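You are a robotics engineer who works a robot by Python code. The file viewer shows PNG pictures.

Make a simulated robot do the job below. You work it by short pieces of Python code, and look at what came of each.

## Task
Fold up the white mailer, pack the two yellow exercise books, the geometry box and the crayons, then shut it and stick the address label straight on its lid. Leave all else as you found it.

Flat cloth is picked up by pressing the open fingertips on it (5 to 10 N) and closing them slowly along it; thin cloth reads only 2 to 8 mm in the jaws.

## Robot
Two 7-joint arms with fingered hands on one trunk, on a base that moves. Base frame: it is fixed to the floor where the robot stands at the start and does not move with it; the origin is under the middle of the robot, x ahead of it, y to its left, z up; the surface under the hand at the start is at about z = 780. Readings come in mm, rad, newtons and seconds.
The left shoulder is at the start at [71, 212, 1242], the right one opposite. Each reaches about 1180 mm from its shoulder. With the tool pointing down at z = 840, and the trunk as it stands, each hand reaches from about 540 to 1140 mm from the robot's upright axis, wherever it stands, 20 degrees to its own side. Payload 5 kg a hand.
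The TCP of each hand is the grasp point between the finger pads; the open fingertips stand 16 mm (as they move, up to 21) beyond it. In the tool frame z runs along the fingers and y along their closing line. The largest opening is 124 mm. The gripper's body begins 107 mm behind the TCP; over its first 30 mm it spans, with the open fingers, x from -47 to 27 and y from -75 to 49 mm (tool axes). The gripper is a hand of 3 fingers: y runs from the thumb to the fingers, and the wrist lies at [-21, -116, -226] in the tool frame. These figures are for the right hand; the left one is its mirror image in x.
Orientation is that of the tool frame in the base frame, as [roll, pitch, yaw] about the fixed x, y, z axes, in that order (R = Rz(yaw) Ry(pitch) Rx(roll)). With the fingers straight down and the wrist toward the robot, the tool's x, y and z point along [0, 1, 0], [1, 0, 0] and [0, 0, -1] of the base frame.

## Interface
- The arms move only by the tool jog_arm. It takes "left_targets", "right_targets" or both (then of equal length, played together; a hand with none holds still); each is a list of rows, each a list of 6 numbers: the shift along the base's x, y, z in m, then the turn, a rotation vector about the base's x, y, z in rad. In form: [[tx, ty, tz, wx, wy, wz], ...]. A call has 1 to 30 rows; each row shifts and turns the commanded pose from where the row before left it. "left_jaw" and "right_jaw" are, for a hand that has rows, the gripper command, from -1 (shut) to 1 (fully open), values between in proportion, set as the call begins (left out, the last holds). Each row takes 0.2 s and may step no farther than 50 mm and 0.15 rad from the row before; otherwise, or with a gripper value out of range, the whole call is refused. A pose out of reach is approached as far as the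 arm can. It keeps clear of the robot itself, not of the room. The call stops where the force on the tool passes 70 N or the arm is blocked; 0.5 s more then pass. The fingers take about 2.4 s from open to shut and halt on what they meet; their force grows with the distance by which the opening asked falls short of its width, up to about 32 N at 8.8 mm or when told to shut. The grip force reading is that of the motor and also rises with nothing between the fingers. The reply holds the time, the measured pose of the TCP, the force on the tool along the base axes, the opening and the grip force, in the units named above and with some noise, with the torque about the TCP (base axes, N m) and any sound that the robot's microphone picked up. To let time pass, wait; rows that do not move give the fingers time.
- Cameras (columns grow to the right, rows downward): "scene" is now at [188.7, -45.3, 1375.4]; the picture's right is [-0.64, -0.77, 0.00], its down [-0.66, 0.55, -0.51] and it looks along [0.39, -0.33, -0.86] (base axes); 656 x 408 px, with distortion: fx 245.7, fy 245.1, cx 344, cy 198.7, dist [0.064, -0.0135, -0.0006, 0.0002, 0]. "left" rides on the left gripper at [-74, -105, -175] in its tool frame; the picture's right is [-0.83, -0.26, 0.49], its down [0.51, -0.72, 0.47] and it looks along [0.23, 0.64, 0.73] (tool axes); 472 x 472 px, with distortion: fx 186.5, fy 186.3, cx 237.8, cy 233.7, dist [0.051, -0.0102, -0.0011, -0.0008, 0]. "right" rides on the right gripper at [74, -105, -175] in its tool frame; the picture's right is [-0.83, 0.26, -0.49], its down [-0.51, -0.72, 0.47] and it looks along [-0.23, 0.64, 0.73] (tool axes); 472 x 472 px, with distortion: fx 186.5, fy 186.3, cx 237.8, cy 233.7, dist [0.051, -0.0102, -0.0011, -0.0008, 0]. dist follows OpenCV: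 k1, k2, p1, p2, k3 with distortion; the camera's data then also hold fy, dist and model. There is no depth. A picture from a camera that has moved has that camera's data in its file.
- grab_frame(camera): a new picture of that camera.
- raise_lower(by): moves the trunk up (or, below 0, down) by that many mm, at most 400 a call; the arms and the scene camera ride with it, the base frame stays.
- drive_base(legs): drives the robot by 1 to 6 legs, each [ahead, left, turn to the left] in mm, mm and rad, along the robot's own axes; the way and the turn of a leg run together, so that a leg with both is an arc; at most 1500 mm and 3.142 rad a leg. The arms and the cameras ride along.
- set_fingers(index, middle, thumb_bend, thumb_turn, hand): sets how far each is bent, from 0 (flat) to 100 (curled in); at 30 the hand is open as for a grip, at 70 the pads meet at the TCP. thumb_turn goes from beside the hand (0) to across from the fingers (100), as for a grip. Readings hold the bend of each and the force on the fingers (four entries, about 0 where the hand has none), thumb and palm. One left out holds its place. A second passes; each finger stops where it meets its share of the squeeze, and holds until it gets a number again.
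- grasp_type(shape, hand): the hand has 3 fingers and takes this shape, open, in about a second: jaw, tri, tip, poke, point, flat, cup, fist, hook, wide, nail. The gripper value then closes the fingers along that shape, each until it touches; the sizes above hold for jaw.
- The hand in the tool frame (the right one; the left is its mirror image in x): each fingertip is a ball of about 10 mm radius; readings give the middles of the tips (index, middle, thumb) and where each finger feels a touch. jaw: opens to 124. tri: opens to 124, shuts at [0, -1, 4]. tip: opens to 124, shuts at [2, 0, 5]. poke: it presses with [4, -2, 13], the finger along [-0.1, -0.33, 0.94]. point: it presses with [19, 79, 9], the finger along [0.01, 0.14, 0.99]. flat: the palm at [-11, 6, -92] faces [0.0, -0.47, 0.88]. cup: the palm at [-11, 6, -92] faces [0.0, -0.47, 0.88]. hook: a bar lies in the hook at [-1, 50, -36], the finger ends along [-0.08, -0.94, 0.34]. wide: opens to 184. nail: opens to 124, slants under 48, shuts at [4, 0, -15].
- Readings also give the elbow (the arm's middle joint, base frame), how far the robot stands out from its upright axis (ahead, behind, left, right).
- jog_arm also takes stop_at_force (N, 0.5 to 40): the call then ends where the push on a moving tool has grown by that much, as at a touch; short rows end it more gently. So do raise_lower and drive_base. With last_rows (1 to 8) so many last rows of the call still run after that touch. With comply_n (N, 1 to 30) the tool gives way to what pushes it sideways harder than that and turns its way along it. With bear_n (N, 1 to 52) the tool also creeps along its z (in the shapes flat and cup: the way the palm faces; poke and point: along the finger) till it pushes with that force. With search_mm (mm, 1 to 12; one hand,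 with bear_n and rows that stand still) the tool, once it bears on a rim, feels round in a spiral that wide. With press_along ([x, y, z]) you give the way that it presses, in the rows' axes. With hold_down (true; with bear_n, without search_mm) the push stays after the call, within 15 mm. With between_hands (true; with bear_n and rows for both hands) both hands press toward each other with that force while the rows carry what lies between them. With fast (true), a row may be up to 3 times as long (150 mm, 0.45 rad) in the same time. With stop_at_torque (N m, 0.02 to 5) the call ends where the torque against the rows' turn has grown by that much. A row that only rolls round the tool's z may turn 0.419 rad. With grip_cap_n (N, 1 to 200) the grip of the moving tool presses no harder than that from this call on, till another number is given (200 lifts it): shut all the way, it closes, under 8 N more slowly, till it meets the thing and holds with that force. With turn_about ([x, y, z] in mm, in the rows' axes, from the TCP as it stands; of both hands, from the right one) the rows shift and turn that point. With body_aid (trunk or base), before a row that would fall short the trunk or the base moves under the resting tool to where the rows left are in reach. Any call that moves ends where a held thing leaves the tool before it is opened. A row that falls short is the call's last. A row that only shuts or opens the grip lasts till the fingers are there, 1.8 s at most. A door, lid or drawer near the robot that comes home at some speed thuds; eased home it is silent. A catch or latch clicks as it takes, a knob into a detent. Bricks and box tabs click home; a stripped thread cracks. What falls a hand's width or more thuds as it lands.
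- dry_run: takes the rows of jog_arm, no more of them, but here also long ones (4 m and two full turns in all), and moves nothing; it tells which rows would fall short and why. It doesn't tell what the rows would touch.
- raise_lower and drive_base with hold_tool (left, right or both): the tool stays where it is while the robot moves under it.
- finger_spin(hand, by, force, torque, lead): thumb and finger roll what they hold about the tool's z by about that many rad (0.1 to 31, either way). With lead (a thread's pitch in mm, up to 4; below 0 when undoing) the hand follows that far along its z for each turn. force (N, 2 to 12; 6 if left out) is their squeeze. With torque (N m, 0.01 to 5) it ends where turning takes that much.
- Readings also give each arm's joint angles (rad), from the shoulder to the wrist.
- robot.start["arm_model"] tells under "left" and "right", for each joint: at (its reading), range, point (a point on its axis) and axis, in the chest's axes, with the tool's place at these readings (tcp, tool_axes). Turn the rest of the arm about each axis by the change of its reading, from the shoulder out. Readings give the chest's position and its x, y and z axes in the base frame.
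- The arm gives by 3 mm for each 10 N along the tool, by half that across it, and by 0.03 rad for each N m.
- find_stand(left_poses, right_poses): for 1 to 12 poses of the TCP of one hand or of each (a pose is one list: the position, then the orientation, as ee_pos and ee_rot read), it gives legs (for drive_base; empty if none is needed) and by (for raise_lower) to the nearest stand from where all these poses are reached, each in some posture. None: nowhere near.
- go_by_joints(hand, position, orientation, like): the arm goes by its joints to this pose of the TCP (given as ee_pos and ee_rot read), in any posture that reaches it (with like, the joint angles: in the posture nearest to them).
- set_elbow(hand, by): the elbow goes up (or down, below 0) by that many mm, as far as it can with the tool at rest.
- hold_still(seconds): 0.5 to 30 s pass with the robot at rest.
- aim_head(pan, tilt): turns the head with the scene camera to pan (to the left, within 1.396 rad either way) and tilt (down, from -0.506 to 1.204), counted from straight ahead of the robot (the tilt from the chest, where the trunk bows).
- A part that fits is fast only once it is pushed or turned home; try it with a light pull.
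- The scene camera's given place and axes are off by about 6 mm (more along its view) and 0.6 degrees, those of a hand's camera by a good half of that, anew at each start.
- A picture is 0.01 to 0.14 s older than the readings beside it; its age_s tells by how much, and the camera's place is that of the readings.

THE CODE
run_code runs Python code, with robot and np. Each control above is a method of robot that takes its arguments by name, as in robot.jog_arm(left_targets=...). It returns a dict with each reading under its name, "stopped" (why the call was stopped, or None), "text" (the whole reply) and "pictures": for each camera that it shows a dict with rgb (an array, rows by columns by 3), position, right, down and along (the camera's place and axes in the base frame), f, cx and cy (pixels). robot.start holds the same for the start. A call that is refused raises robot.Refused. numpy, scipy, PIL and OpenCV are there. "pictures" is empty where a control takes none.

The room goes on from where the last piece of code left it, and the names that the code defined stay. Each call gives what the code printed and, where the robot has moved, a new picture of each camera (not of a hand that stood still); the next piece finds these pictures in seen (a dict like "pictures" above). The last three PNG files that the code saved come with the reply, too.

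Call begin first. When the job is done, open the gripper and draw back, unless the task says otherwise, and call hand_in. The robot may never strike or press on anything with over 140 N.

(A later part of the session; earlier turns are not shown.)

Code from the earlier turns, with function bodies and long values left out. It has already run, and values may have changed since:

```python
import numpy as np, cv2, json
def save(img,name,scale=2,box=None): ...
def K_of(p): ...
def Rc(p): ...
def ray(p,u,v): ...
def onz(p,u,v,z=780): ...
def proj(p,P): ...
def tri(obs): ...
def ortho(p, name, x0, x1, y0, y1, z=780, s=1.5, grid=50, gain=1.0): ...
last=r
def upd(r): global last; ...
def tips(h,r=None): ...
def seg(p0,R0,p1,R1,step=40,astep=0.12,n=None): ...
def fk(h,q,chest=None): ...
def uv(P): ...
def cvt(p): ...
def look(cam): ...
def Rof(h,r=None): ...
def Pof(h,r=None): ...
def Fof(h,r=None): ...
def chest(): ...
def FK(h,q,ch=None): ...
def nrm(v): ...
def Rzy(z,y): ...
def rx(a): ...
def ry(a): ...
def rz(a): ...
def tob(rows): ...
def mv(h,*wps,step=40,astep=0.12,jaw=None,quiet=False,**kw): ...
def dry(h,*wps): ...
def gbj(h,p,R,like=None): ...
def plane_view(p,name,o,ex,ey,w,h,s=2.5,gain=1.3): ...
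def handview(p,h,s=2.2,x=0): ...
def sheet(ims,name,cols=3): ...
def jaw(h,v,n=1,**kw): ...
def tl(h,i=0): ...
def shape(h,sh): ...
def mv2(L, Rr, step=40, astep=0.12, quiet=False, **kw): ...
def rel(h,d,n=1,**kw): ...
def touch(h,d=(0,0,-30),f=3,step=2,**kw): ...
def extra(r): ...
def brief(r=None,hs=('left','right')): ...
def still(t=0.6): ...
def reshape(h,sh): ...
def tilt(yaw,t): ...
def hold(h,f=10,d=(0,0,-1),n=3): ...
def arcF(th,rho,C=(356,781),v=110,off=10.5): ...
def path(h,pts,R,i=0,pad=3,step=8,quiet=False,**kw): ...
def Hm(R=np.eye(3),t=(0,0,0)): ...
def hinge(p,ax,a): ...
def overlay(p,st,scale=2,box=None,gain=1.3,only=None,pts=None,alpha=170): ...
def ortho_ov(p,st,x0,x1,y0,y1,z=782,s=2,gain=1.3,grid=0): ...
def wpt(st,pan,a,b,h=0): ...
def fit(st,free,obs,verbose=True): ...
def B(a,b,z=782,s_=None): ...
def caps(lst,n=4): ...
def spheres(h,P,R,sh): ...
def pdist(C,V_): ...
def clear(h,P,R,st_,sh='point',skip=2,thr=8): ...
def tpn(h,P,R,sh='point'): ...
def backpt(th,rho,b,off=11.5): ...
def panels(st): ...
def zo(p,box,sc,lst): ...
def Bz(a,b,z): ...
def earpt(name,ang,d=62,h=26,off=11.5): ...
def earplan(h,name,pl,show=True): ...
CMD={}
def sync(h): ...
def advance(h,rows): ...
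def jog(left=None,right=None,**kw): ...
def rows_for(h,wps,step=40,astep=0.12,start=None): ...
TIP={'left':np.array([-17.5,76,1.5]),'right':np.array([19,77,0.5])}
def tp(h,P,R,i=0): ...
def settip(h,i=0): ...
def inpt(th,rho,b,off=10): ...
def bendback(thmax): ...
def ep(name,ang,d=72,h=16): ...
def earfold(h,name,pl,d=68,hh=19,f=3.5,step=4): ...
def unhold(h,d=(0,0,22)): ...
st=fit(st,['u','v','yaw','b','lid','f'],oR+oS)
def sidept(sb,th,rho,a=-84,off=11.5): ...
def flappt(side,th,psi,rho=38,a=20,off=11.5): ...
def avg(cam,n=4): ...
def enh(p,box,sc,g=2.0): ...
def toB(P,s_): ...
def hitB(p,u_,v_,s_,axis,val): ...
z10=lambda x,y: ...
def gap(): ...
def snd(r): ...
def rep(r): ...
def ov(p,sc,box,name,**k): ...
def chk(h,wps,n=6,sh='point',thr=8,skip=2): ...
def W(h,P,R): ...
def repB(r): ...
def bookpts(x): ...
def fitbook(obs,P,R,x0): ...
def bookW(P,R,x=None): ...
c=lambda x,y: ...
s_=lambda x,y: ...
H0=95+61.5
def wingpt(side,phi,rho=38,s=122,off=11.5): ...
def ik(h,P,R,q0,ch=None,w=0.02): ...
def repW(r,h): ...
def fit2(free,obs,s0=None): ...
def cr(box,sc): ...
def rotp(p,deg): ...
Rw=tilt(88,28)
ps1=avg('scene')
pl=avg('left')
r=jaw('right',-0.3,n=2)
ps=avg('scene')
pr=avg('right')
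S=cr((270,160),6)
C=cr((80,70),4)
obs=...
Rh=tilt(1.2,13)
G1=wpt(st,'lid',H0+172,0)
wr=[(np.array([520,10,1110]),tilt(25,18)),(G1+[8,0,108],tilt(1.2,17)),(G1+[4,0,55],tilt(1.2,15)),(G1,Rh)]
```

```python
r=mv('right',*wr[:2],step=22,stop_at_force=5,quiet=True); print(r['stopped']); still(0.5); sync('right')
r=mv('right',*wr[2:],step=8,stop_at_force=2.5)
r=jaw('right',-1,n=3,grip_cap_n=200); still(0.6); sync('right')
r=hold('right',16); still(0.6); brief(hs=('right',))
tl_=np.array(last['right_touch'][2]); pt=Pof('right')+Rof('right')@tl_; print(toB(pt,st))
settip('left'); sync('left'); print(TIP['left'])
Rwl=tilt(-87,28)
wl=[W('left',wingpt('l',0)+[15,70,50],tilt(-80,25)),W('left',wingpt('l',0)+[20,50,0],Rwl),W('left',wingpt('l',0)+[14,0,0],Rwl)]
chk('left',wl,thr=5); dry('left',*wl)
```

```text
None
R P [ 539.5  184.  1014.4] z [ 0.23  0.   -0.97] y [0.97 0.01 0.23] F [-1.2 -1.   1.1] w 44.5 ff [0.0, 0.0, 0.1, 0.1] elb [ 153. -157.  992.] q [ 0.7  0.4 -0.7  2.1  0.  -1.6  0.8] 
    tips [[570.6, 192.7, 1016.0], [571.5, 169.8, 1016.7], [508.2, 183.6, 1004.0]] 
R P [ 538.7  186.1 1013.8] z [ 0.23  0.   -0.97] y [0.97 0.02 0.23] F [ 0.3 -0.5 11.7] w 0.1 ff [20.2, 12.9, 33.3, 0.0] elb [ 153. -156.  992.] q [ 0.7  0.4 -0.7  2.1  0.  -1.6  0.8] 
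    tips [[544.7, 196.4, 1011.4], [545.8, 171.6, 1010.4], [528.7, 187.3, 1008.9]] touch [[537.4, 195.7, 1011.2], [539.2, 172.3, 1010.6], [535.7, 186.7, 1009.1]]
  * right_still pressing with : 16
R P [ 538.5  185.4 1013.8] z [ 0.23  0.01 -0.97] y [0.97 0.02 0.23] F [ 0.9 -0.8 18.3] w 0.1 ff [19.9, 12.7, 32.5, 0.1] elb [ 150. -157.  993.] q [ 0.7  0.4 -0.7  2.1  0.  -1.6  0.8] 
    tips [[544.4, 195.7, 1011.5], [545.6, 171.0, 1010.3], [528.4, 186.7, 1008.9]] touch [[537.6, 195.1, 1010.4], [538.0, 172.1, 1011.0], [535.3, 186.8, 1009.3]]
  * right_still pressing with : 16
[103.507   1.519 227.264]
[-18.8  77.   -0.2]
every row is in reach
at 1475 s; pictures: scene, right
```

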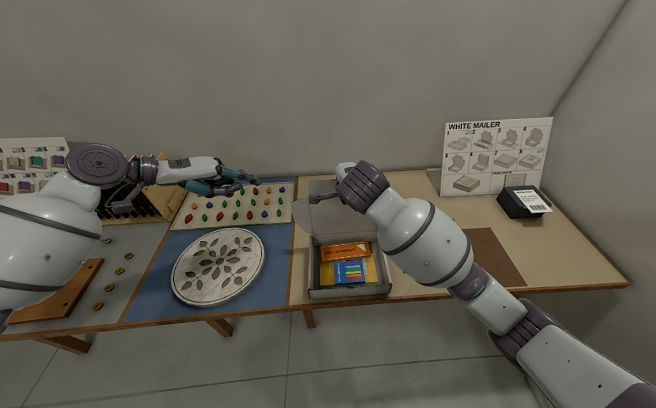

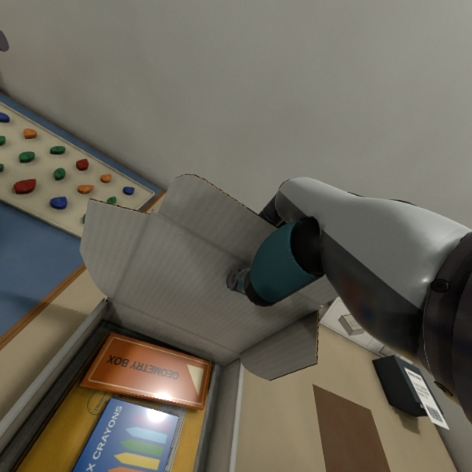

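```python
r=mv('left',*wl[:2],step=20,stop_at_force=4,quiet=True); print(r['stopped']); still(0.5); sync('left')
r=mv('left',wl[2],step=8,stop_at_force=3,quiet=True); print(r['stopped'])
ok=True
for grp in ((0,15,30),(45,55),(70,85),(97,108),(117,123)):
    r=path('left',[wingpt('l',p_) for p_ in grp],Rwl,step=3.5,stop_at_force=8,quiet=True); repW(r,'left')
    if r['stopped']: ok=False; break
if ok:
    still(0.8); pr1=avg('right')
    r=path('left',[wingpt('l',p_) for p_ in (110,95,80)]+[wingpt('l',75)+[0,25,0]],Rwl,step=4,quiet=True); repW(r,'left')
    still(1.0)
pr=avg('right'); st['wl']=90; ov(pr,3,(40,150,340,450),'r.png')
ps=avg('scene'); ov(ps,6,(270,160,430,320),'s.png')
```

```text
None
None
[ 96. 149. 185.] F [ 5.2 -0.7 -0.1] hold [-4.  -0.8 16.2] None [[-24.9, 83.1, 7.2], None, None] []
[ 81. 143. 185.] F [ 3.6  3.1 -0.1] hold [-1.6 -2.  16.1] None [[-25.9, 84.0, 7.9], None, None] []
[ 66. 128. 186.] F [ 1.9  3.1 -0.8] hold [-1.  -0.1 16.5] None [[-26.0, 84.9, 7.6], None, None] []
[ 63. 112. 185.] F [ 0.8  4.  -0.6] hold [-1.  -1.7 15.2] None [[-15.5, 85.6, 7.1], None, None] []
[ 66. 102. 186.] F [-0.9  2.3  0.1] hold [ 0.5 -1.3 16.3] None [[-15.4, 86.8, 7.5], None, None] []
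[ 69. 156. 185.] F [0.8 0.1 0.1] hold [ 0.5 -2.2 15.5] None None []
at 1502 s; pictures: scene, left, r.png, s.png
```

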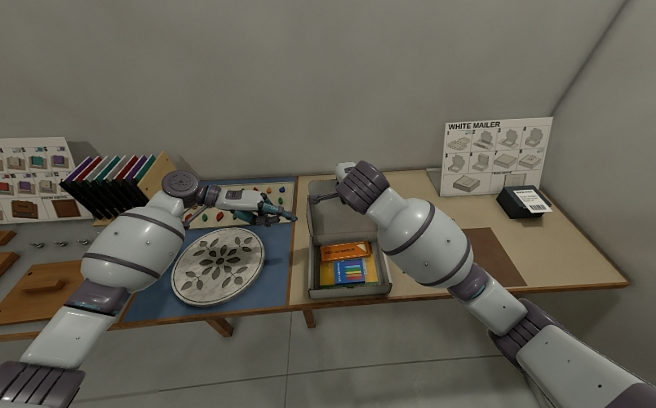

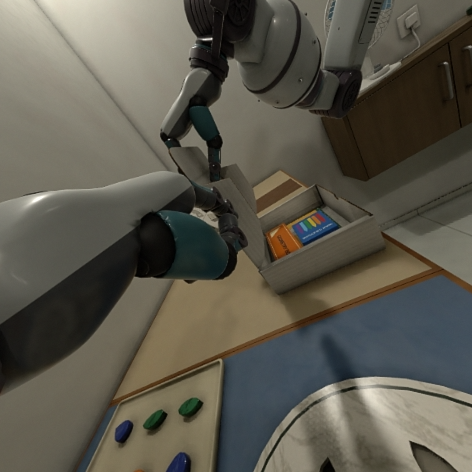

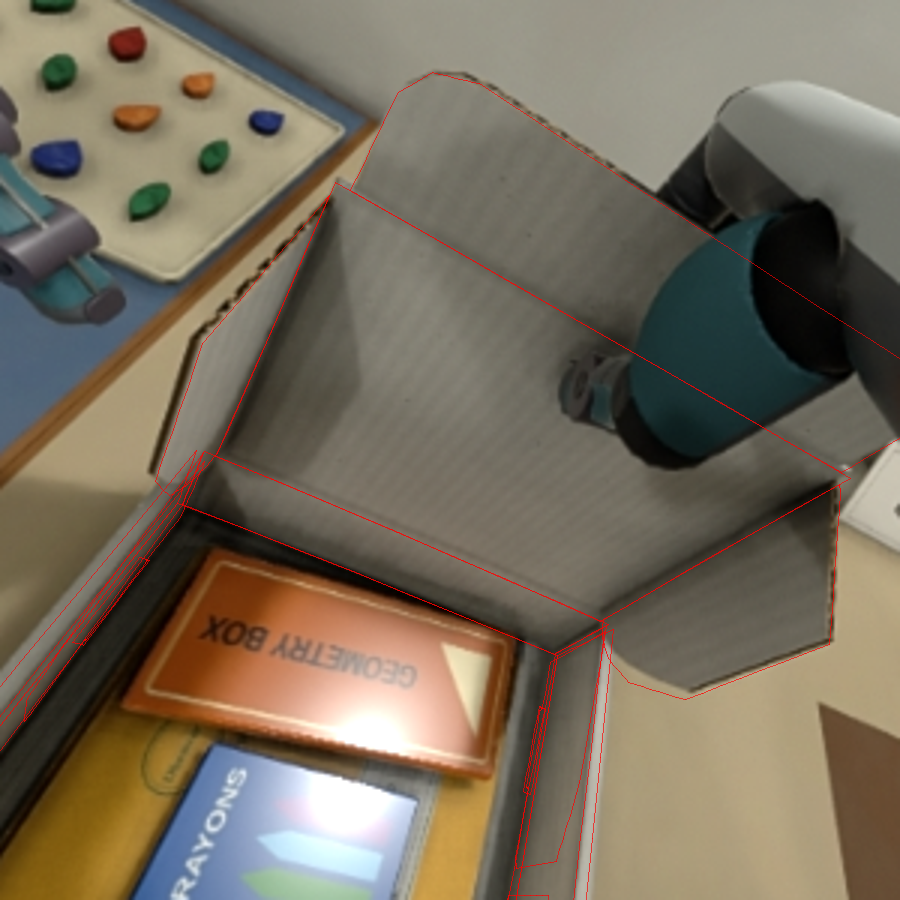

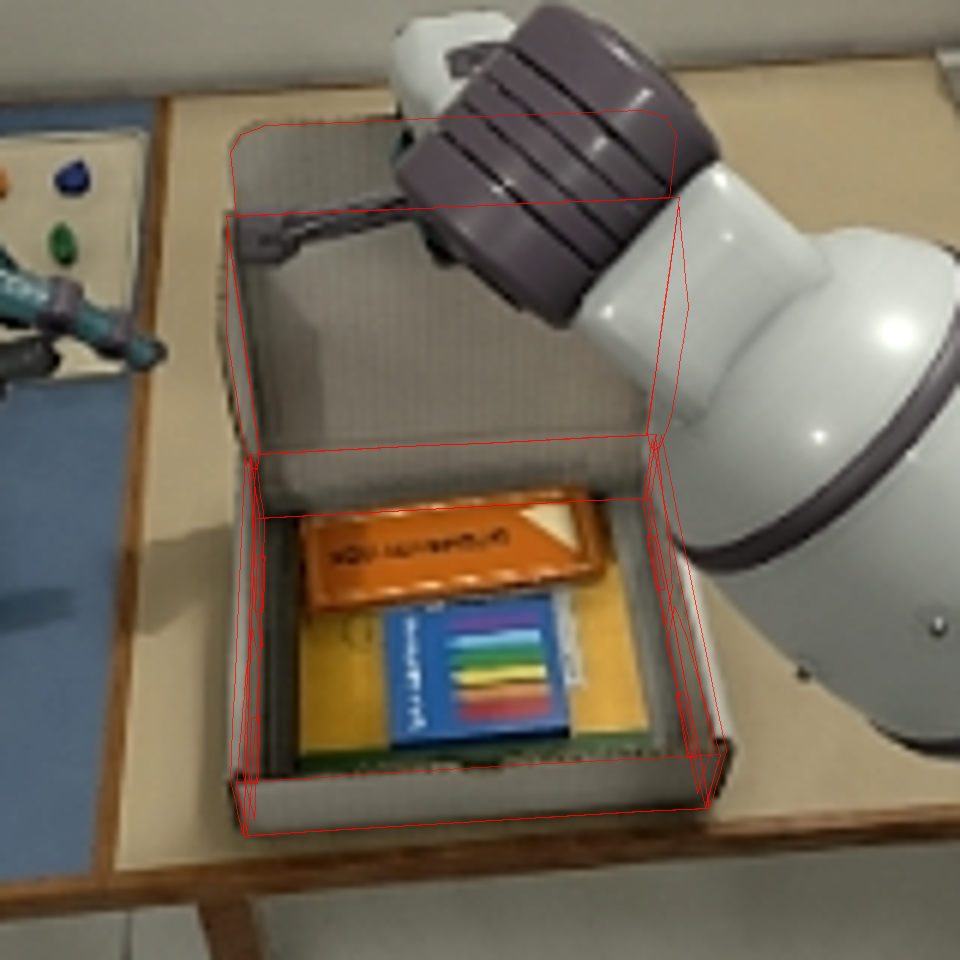

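```python
C=cr((40,150),3)
obs=[(pr,C(337,181),'lid',341.5,112),(pr,C(846,468),'lid',341.5,-112),(pr,C(193,337),'wl',316,165),(pr,C(151,474),'wl',236,165),(pr,C(832,641),'wr',316,-165),(pr,C(690,692),'wr',236,-165),(pr,C(604,618),'lid',156.5,-112),(pr,C(218,457),'lid',156.5,112)]
fit2(['u','v','yaw','lid','wr','wl'],obs)
r=path('left',[wingpt('l',p_) for p_ in (80,95,108,118,128)],Rwl,step=3.5,stop_at_force=8,quiet=True); repW(r,'left'); still(0.8)
r=path('left',[wingpt('l',p_) for p_ in (110,95,80)]+[wingpt('l',75)+[0,25,0]],Rwl,step=4,quiet=True); still(1.0)
pr=avg('right'); ov(pr,3,(40,150,340,450),'r.png')
```

```text
{'u': 433.8, 'v': 183.3, 'yaw': 1.2, 'lid': -0.8, 'wr': 90.3, 'wl': 86.5} [ 0.  -0.1  1.   1.1  0.5 -0.2 -0.7  0.6  0.3 -1.2  0.1  0.6 -0.9 -0.8 -0.2 -0.7]
[ 65.  97. 186.] F [-1.1  2.7 -0.1] hold [ 1.8 -1.  15. ] None [[-14.5, 85.4, 7.7], None, None] []
at 1513 s; pictures: scene, left, r.png
```

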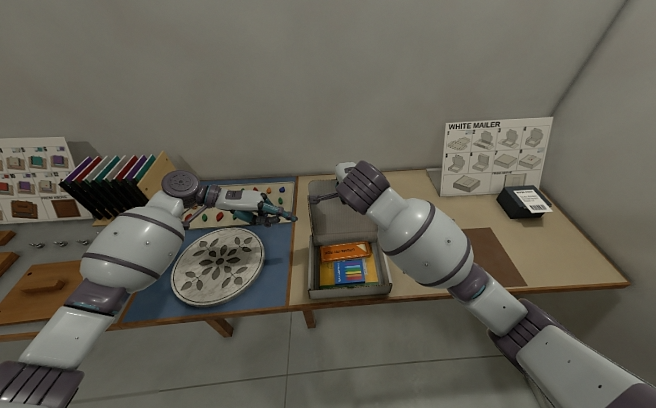

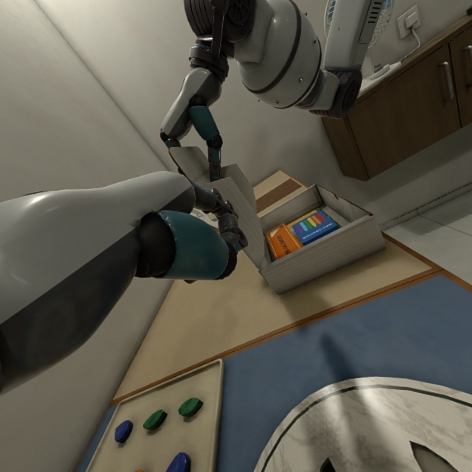

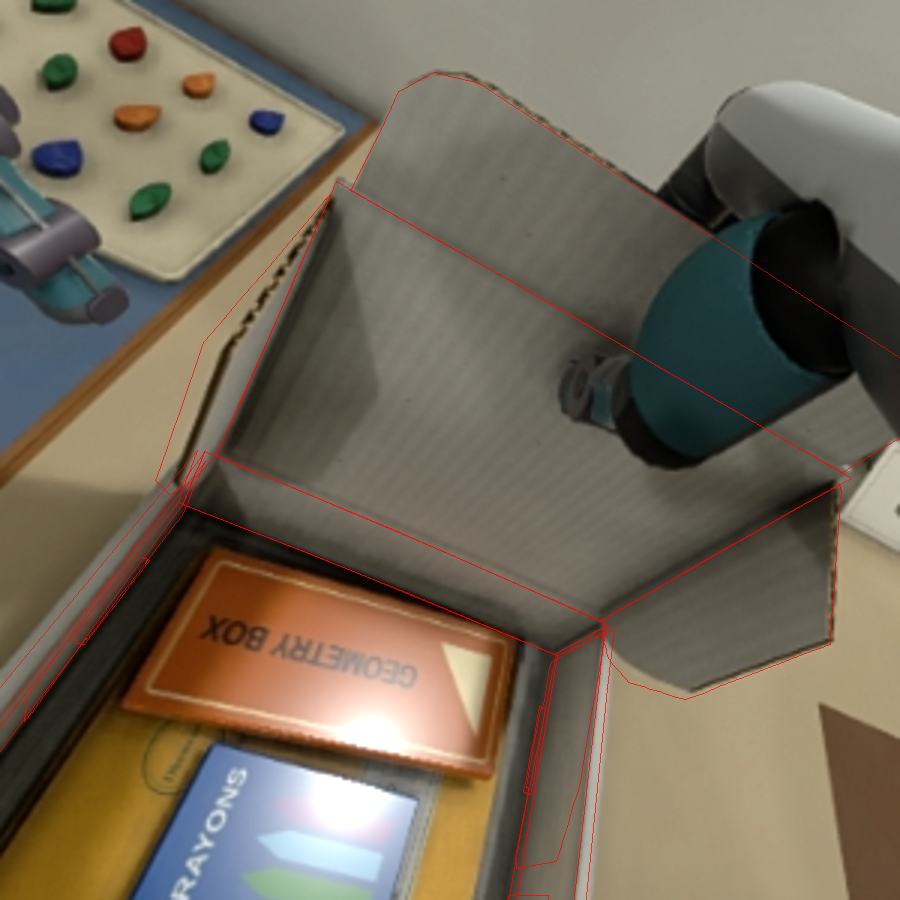

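```python
st.update(u=433,v=183.5,yaw=1.1,lid=-0.8,wr=90.5,wl=99)
sync('left'); r=mv('left',W('left',wingpt('l',75)+[10,75,0],Rwl),step=15,quiet=True)
r=unhold('right',(0,0,5)); sync('right'); brief(hs=('right',))
r=jaw('right',-0.65,n=2); still(0.5); sync('right')
def tuckP(phi,rho=38,off=0,b=0,**k): return wpt(dict(st,t=phi,**k),'t',H0+185+rho,b,-off)
Gt=tuckP(0); print(Gt)
r=mv('right',(Gt,tilt(1.1,8)),step=6,stop_at_force=3)
arc=[(tuckP(ph),tilt(1.1,t_)) for ph,t_ in ((15,22),(30,36),(50,53),(70,69),(85,80),(100,90))]
print([np.round(a_[0]) for a_ in arc]); dry('right',*arc)
```

```text
R P [ 538.4  185.1 1014.7] z [ 0.22  0.   -0.97] y [0.97 0.02 0.22] F [ 0.1 -0.6  6.1] w 0.1 ff [19.8, 12.0, 32.2, 0.0] elb [ 152. -153.  991.] q [ 0.7  0.4 -0.7  2.1  0.  -1.6  0.8] 
    tips [[544.3, 195.4, 1012.3], [545.5, 170.3, 1011.7], [528.3, 186.3, 1009.8]] touch [[537.5, 195.4, 1010.6], [538.1, 170.0, 1011.9], [535.4, 186.5, 1009.3]]
[ 541.02   185.574 1066.196]
R P [ 540.2  184.8 1062.2] z [ 0.14  0.   -0.99] y [0.99 0.02 0.14] F [-0.6  0.2  0.3] w 22.6 ff [0.0, 0.0, 0.0, 0.0] elb [ 194. -136. 1011.] q [ 0.7  0.3 -0.7  2.1  0.2 -1.7  0.7] 
    tips [[560.6, 193.5, 1060.8], [561.7, 169.8, 1059.5], [519.0, 184.7, 1056.3]] 
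[array([ 531.,  185., 1065.]), array([ 522.,  185., 1062.]), array([ 511.,  185., 1054.]), array([ 504.,  185., 1043.]), array([ 502.,  185., 1033.]), array([ 501.,  185., 1023.])]
every row is in reach
at 1522 s; pictures: scene, right, left
```

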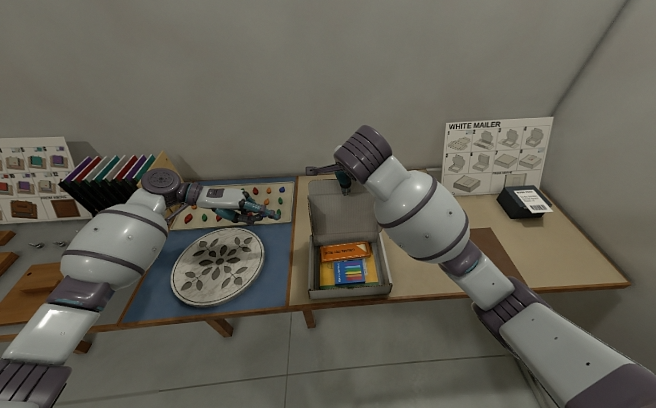

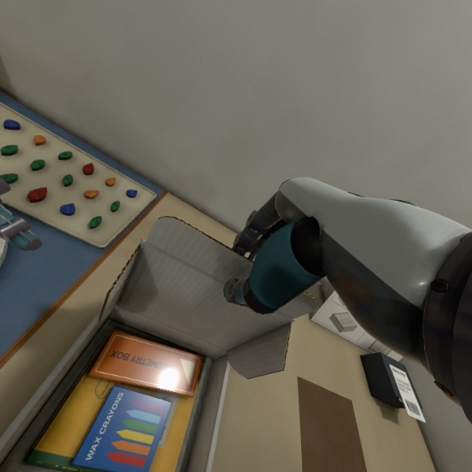

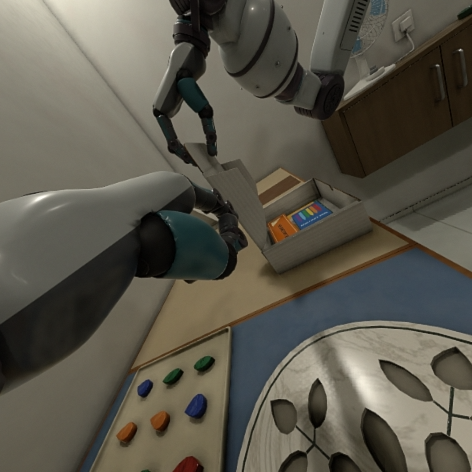

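```python
still(0.5); sync('right'); r=mv('right',(Gt,tilt(1.1,6)),step=3,quiet=True)
r=jaw('right',-1,n=3); still(0.6); brief(hs=('right',))
for grp in (arc[0:2],arc[2:3]):
    r=mv('right',*grp,step=2.5,astep=0.04,stop_at_force=16,quiet=True); still(0.5)
    print(np.round(Pof('right')),np.round(Fof('right'),1),last['right_ft_torque'],r['stopped'],snd(r))
    if r['stopped']: break
st['t']=50
pl=avg('left'); ov(pl,4,(160,90,400,300),'l.png')
ps=avg('scene'); ov(ps,6,(270,160,430,320),'s.png')
```

```text
R P [ 542.9  187.  1065.8] z [ 0.1 -0.  -1. ] y [0.99 0.02 0.1 ] F [ 0.2  0.9 -0.1] w 0.1 ff [19.4, 9.9, 28.9, 0.0] elb [ 200. -130. 1014.] q [ 0.8  0.3 -0.7  2.1  0.2 -1.8  0.7] 
    tips [[548.2, 196.1, 1061.8], [549.6, 172.4, 1061.7], [532.3, 186.5, 1062.0]] touch [[542.0, 196.3, 1061.5], [542.2, 172.4, 1062.2], [539.4, 186.5, 1061.7]]
[ 522.  186. 1064.] [-0.4  0.2  7.4] [0.1, 0.19, -0.03] None []
[ 510.  187. 1059.] [-1.  -0.3 10.5] [0.1, 0.09, 0.01] None []
at 1532 s; pictures: scene, right, l.png, s.png
```

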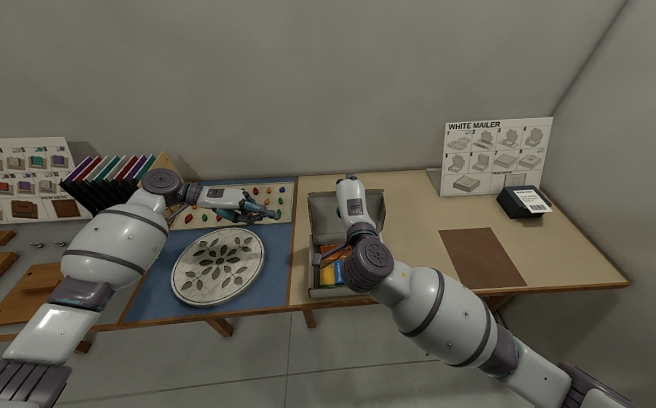

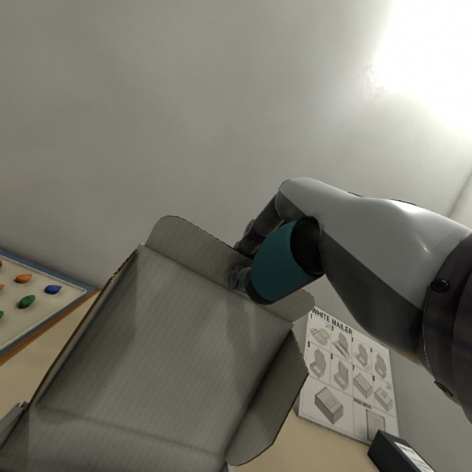

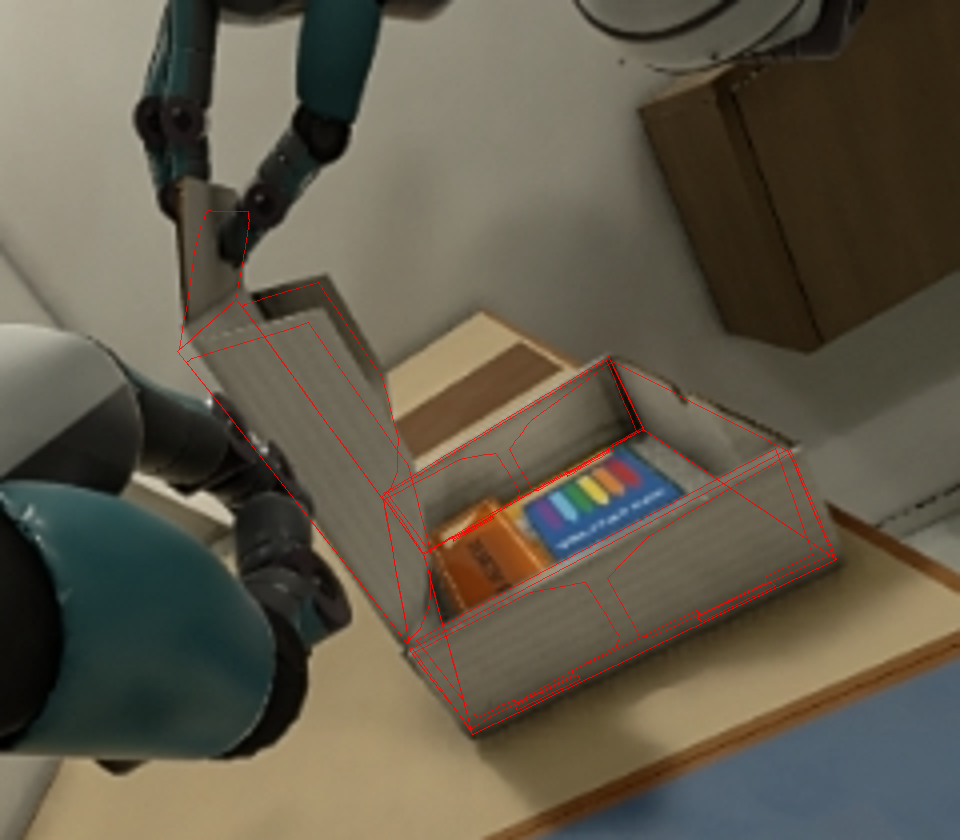

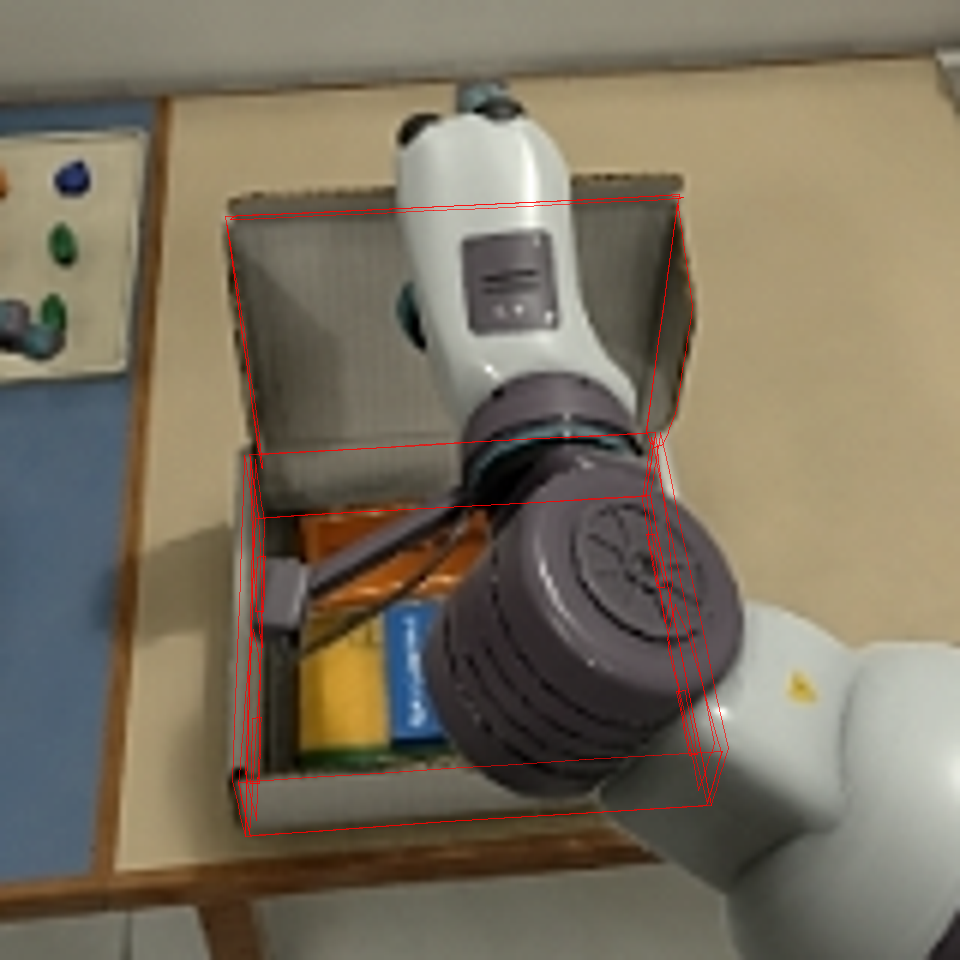

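```python
for grp in (arc[3:4],arc[4:6]):
    r=mv('right',*grp,step=2.5,astep=0.04,stop_at_force=14,quiet=True); still(0.5)
    print(np.round(Pof('right')),np.round(Fof('right'),1),last['right_ft_torque'],r['stopped'],snd(r))
    if r['stopped']: break
brief(hs=('right',)); st['t']=95
pl=avg('left'); ov(pl,4,(160,90,400,300),'l.png')
pr=avg('right'); ov(pr,3,(40,150,380,470),'r.png')
```

```text
[ 504.  187. 1048.] [-1.7 -0.5 10.7] [-0.03, -0.05, 0.04] None []
[ 501.  187. 1028.] [-0.5  0.7  9.6] [-0.1, -0.2, 0.05] None []
R P [ 501.4  186.8 1027.9] z [1.   0.02 0.01] y [-0.01  0.01  1.  ] F [-0.9 -0.4 11.3] w 0.1 ff [23.9, 12.3, 25.2, 0.0] elb [  24. -200.  954.] q [ 0.4  0.5 -1.   1.9 -1.9 -1.1  2. ] 
    tips [[506.1, 194.7, 1035.0], [506.4, 169.9, 1035.4], [504.9, 187.2, 1017.8]] touch [[507.3, 195.3, 1027.8], [507.2, 170.9, 1028.2], [503.8, 186.4, 1024.9]]
at 1537 s; pictures: scene, right, l.png, r.png
```

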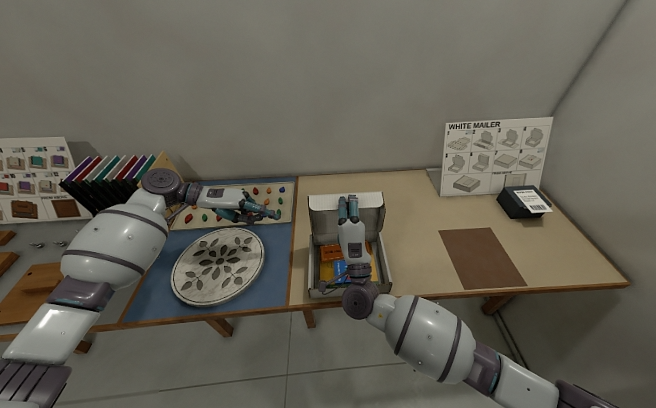

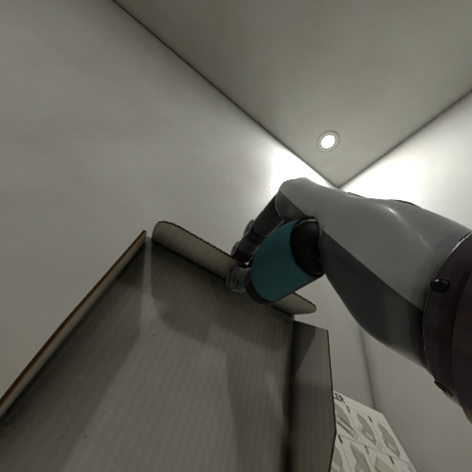

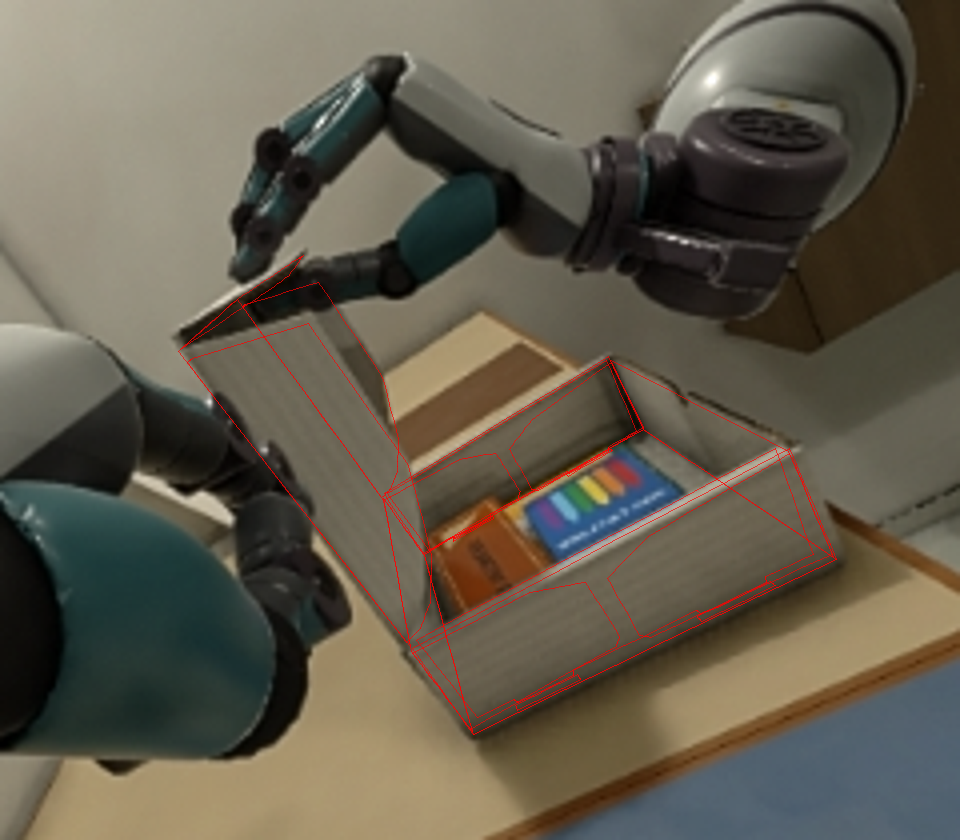

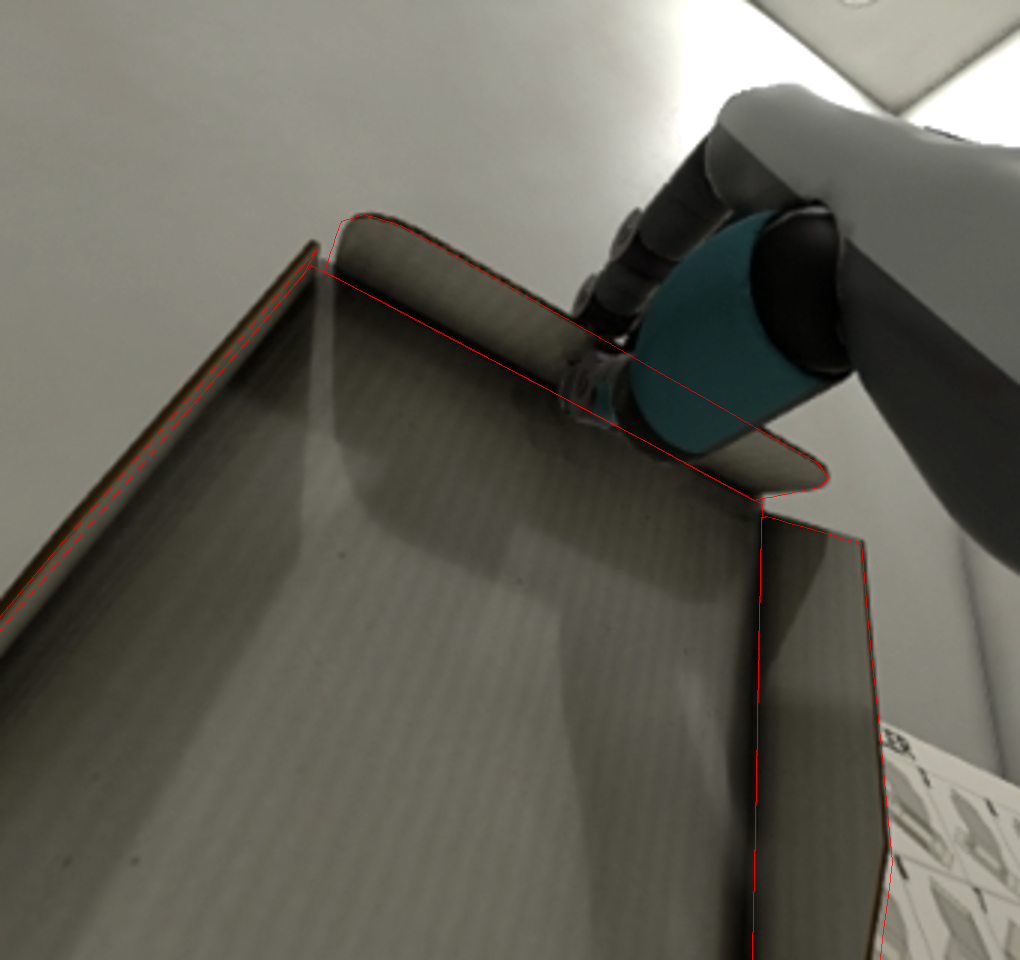

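```python
r=rel('right',(0,0,-3),2); still(0.8)
for ph,t_ in ((90,82),(78,72),(68,64),(60,58)):
    r=mv('right',(tuckP(ph),tilt(1.1,t_)),step=3,astep=0.05,quiet=True); still(0.5)
    print(ph,np.round(Pof('right')),np.round(Fof('right'),1),last['right_ft_torque'])
    if Fof('right')[2]<1.0: break
r=jaw('right',-0.55,n=2); still(1.0); sync('right')
P,R=CMD['right']; r=mv('right',(P-R[:,2]*45,R),step=8,stop_at_force=3); still(0.6)
st['t']=62
pl=avg('left'); ov(pl,4,(160,90,400,300),'l.png')
pr=avg('right'); ov(pr,3,(40,150,380,470),'r.png')
```

```text
90 [ 502.  186. 1033.] [ 0.9 -1.8  5.7] [0.0, -0.1, 0.02]
78 [ 502.  187. 1040.] [-0.1 -0.3  3.4] [-0.01, -0.11, 0.01]
68 [ 507.  187. 1045.] [ 0.2 -0.8  2.1] [-0.04, -0.09, 0.02]
60 [ 508.  187. 1050.] [-0.1  1.2  1.5] [0.06, -0.05, -0.05]
R P [ 471.3  186.  1072.1] z [ 0.85  0.01 -0.53] y [0.53 0.01 0.85] F [ 1.1  0.3 -0.1] w 29.9 ff [0.1, 0.0, 0.0, 0.1] elb [   4. -203.  953.] q [ 0.3  0.5 -0.8  2.3 -0.9 -1.1  1.2] 
    tips [[488.2, 193.4, 1089.1], [489.7, 171.0, 1090.2], [460.2, 184.6, 1049.3]]
at 1551 s; pictures: scene, right, l.png, r.png
```

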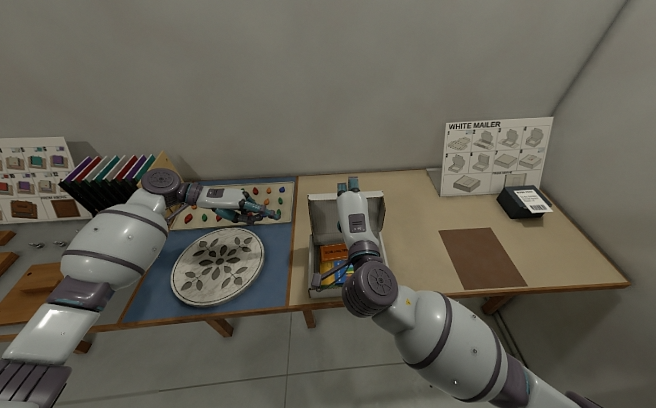

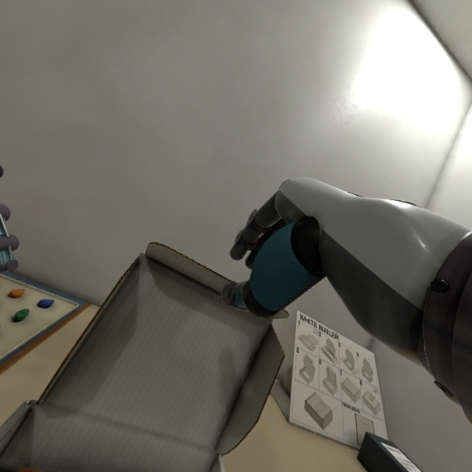

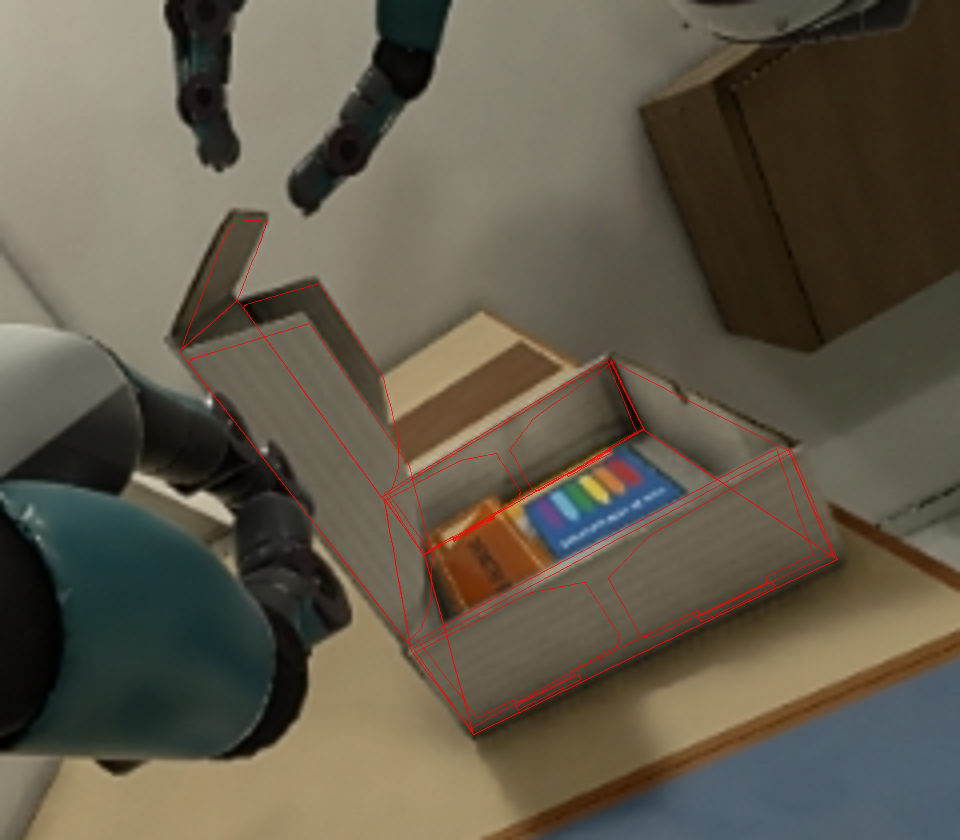

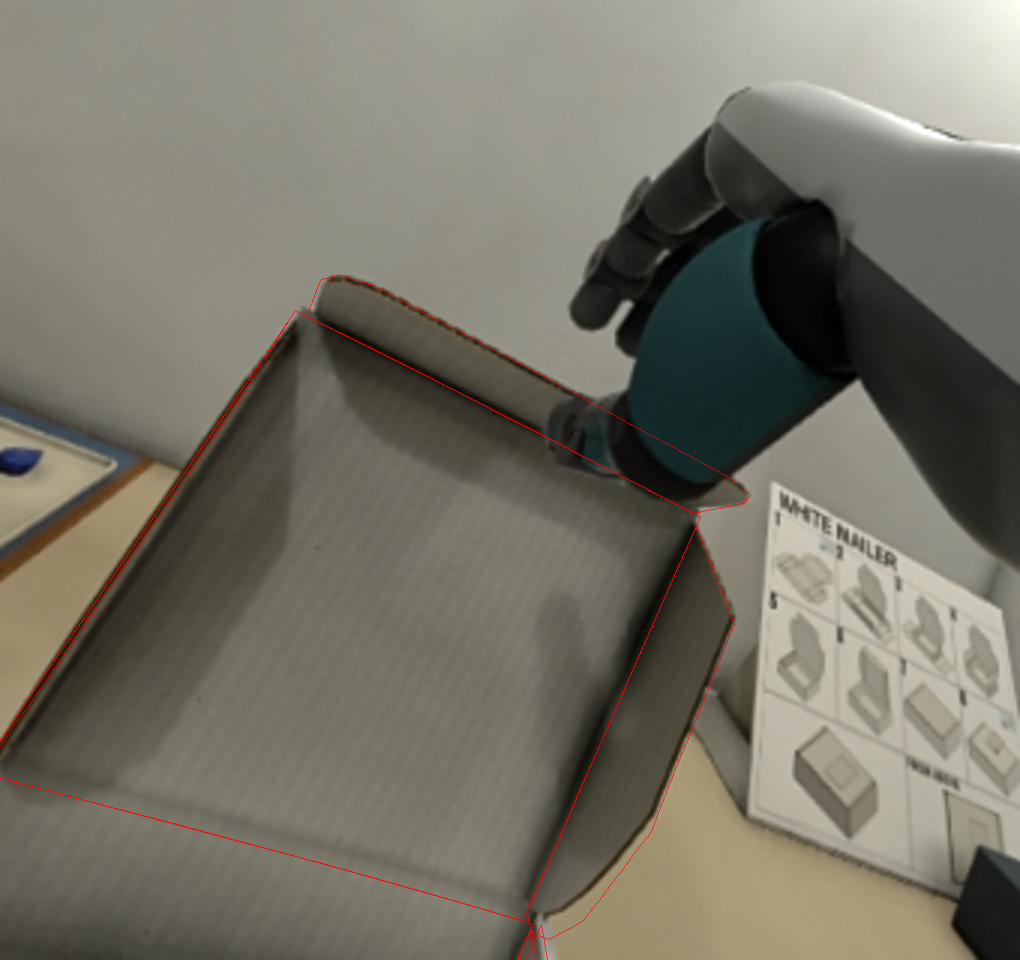

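```python
def geo(al,ph,dF=25,rho=30,rF=9.5,rT=9.5):
    O=np.array([97.0,61.5]); u_=lambda d:np.array([np.cos(np.radians(d)),np.sin(np.radians(d))])
    tl_=180-al; C=O+185*u_(tl_); tt=tl_+ph
    F=C-dF*u_(tl_)+rF*u_(tl_-90); Tm=C+rho*u_(tt)+rT*u_(tt-90); tip=C+56*u_(tt)
    return C,F,Tm,tip
def AZ(p,b=0): return B(p[0],b,782+p[1])
r=jaw('right',1,n=3); still(0.5); sync('right')
ft=np.array(last['right_fingertips']); TIP['right']=(ft[0]+ft[1])/2; print(ft)
yw=st['yaw']; b0=15
F0=geo(93,62)[1]
wr=[(np.array([480,195,1110]),tilt(yw,32)),W('right',AZ(F0,b0)+[18,0,85],tilt(yw,14)),W('right',AZ(F0,b0)+[18,0,0],tilt(yw,8))]
arcA=[W('right',AZ(geo(al,62)[1],b0),tilt(yw,t_)) for al,t_ in ((93,8),(85,8),(75,9),(65,11),(55,14),(45,18),(35,24))]
dry('right',*wr); dry('right',*(wr+arcA))
r=mv('right',*wr[:2],step=15,stop_at_force=3,quiet=True); print(r['stopped'])
r=mv('right',wr[2],step=8,stop_at_force=3)
pl=avg('left'); ov(pl,4,(160,90,400,300),'l.png')
```

```text
[[  8.8  70.5   3.9]
 [-15.4  72.5   5. ]
 [ -0.2 -71.7   2. ]]
every row is in reach
every row is in reach
None
R P [493.2 203.3 996.5] z [ 0.14  0.   -0.99] y [0.99 0.02 0.14] F [0.8 0.1 0.3] w 118.7 ff [0.6, 0.0, 0.0, 0.0] elb [ 116. -112.  960.] q [ 0.6  0.3 -0.7  2.2 -0.  -1.7  0.7] 
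    tips [[563.4, 213.3, 1002.4], [565.9, 189.1, 1001.7], [422.5, 201.8, 984.5]] touch [[539.1, 214.7, 1028.5], None, None]
at 1564 s; pictures: scene, right, l.png
```

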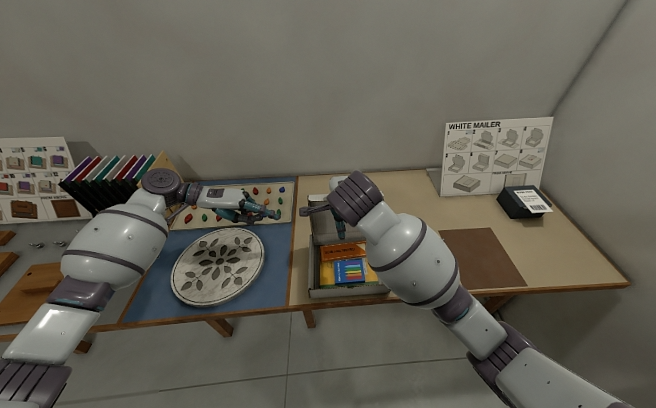

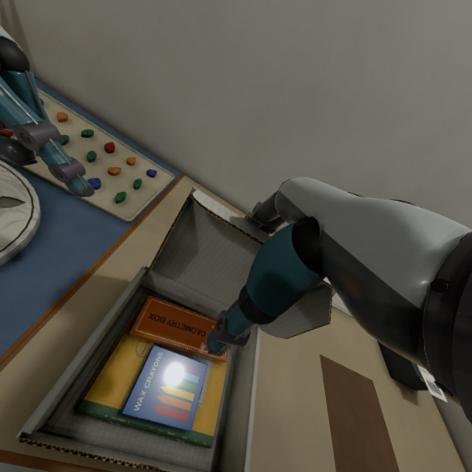

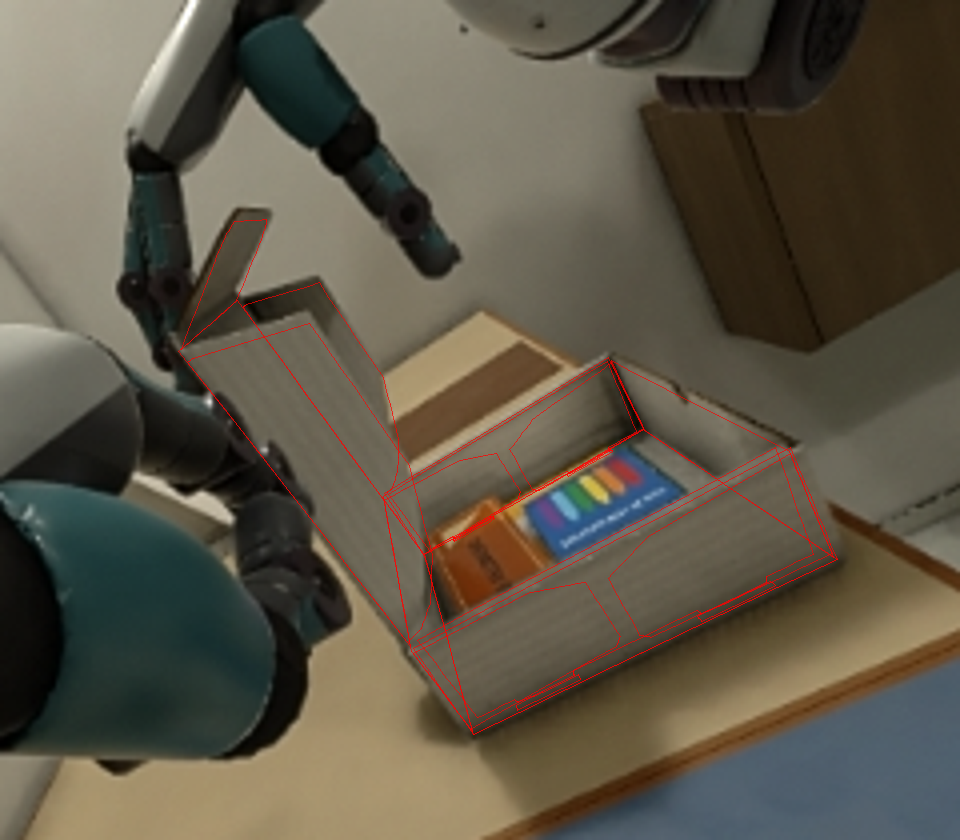

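```python
def repR(r): print(np.round(toB((np.array(tips('right')[0])+np.array(tips('right')[1]))/2,st),1),np.round(toB(np.array(tips('right')[2]),st),1),'F',np.round(Fof('right'),1),'L',np.round(Fof('left'),1),r['stopped'],r.get('right_touch'),snd(r))
for w_ in arcA[0:4]:
    r=mv('right',w_,step=4,stop_at_force=4,quiet=True); repR(r)
    if r['stopped']: break
st['lid']=30
pl=avg('left'); ov(pl,4,(160,90,400,300),'l.png')
pr=avg('right'); ov(pr,3,(0,150,340,470),'r.png')
ps=avg('scene'); ov(ps,6,(270,160,430,320),'s.png')
```

```text
[114.2  14.1 220.4] [-27.9  17.6 202.6] F [ 0.5 -0.1  0.3] L [ 0.5 -0.4 -0.6] None [[11.8, 53.1, -26.5], None, None] []
[ 86.6  15.2 220.1] [-52.4  18.7 203.7] F [ 0.4 -0.   0. ] L [-1.6  0.1 -0.8] None [[9.8, 48.0, -22.8], None, None] []
[ 60.9  14.4 217.7] [-79.1  18.3 199.2] F [ 0.7 -0.3  0.4] L [ 0.  -0.5 -0.3] None [[10.4, 50.8, -18.4], None, None] []
[ 34.1  13.9 209.1] [-105.6   18.4  184.8] F [ 0.8 -0.2  0.4] L [-0.3 -0.5 -0.4] None [[8.0, 56.8, 6.7], None, None] []
at 1573 s; pictures: scene, right, l.png, r.png, s.png
```

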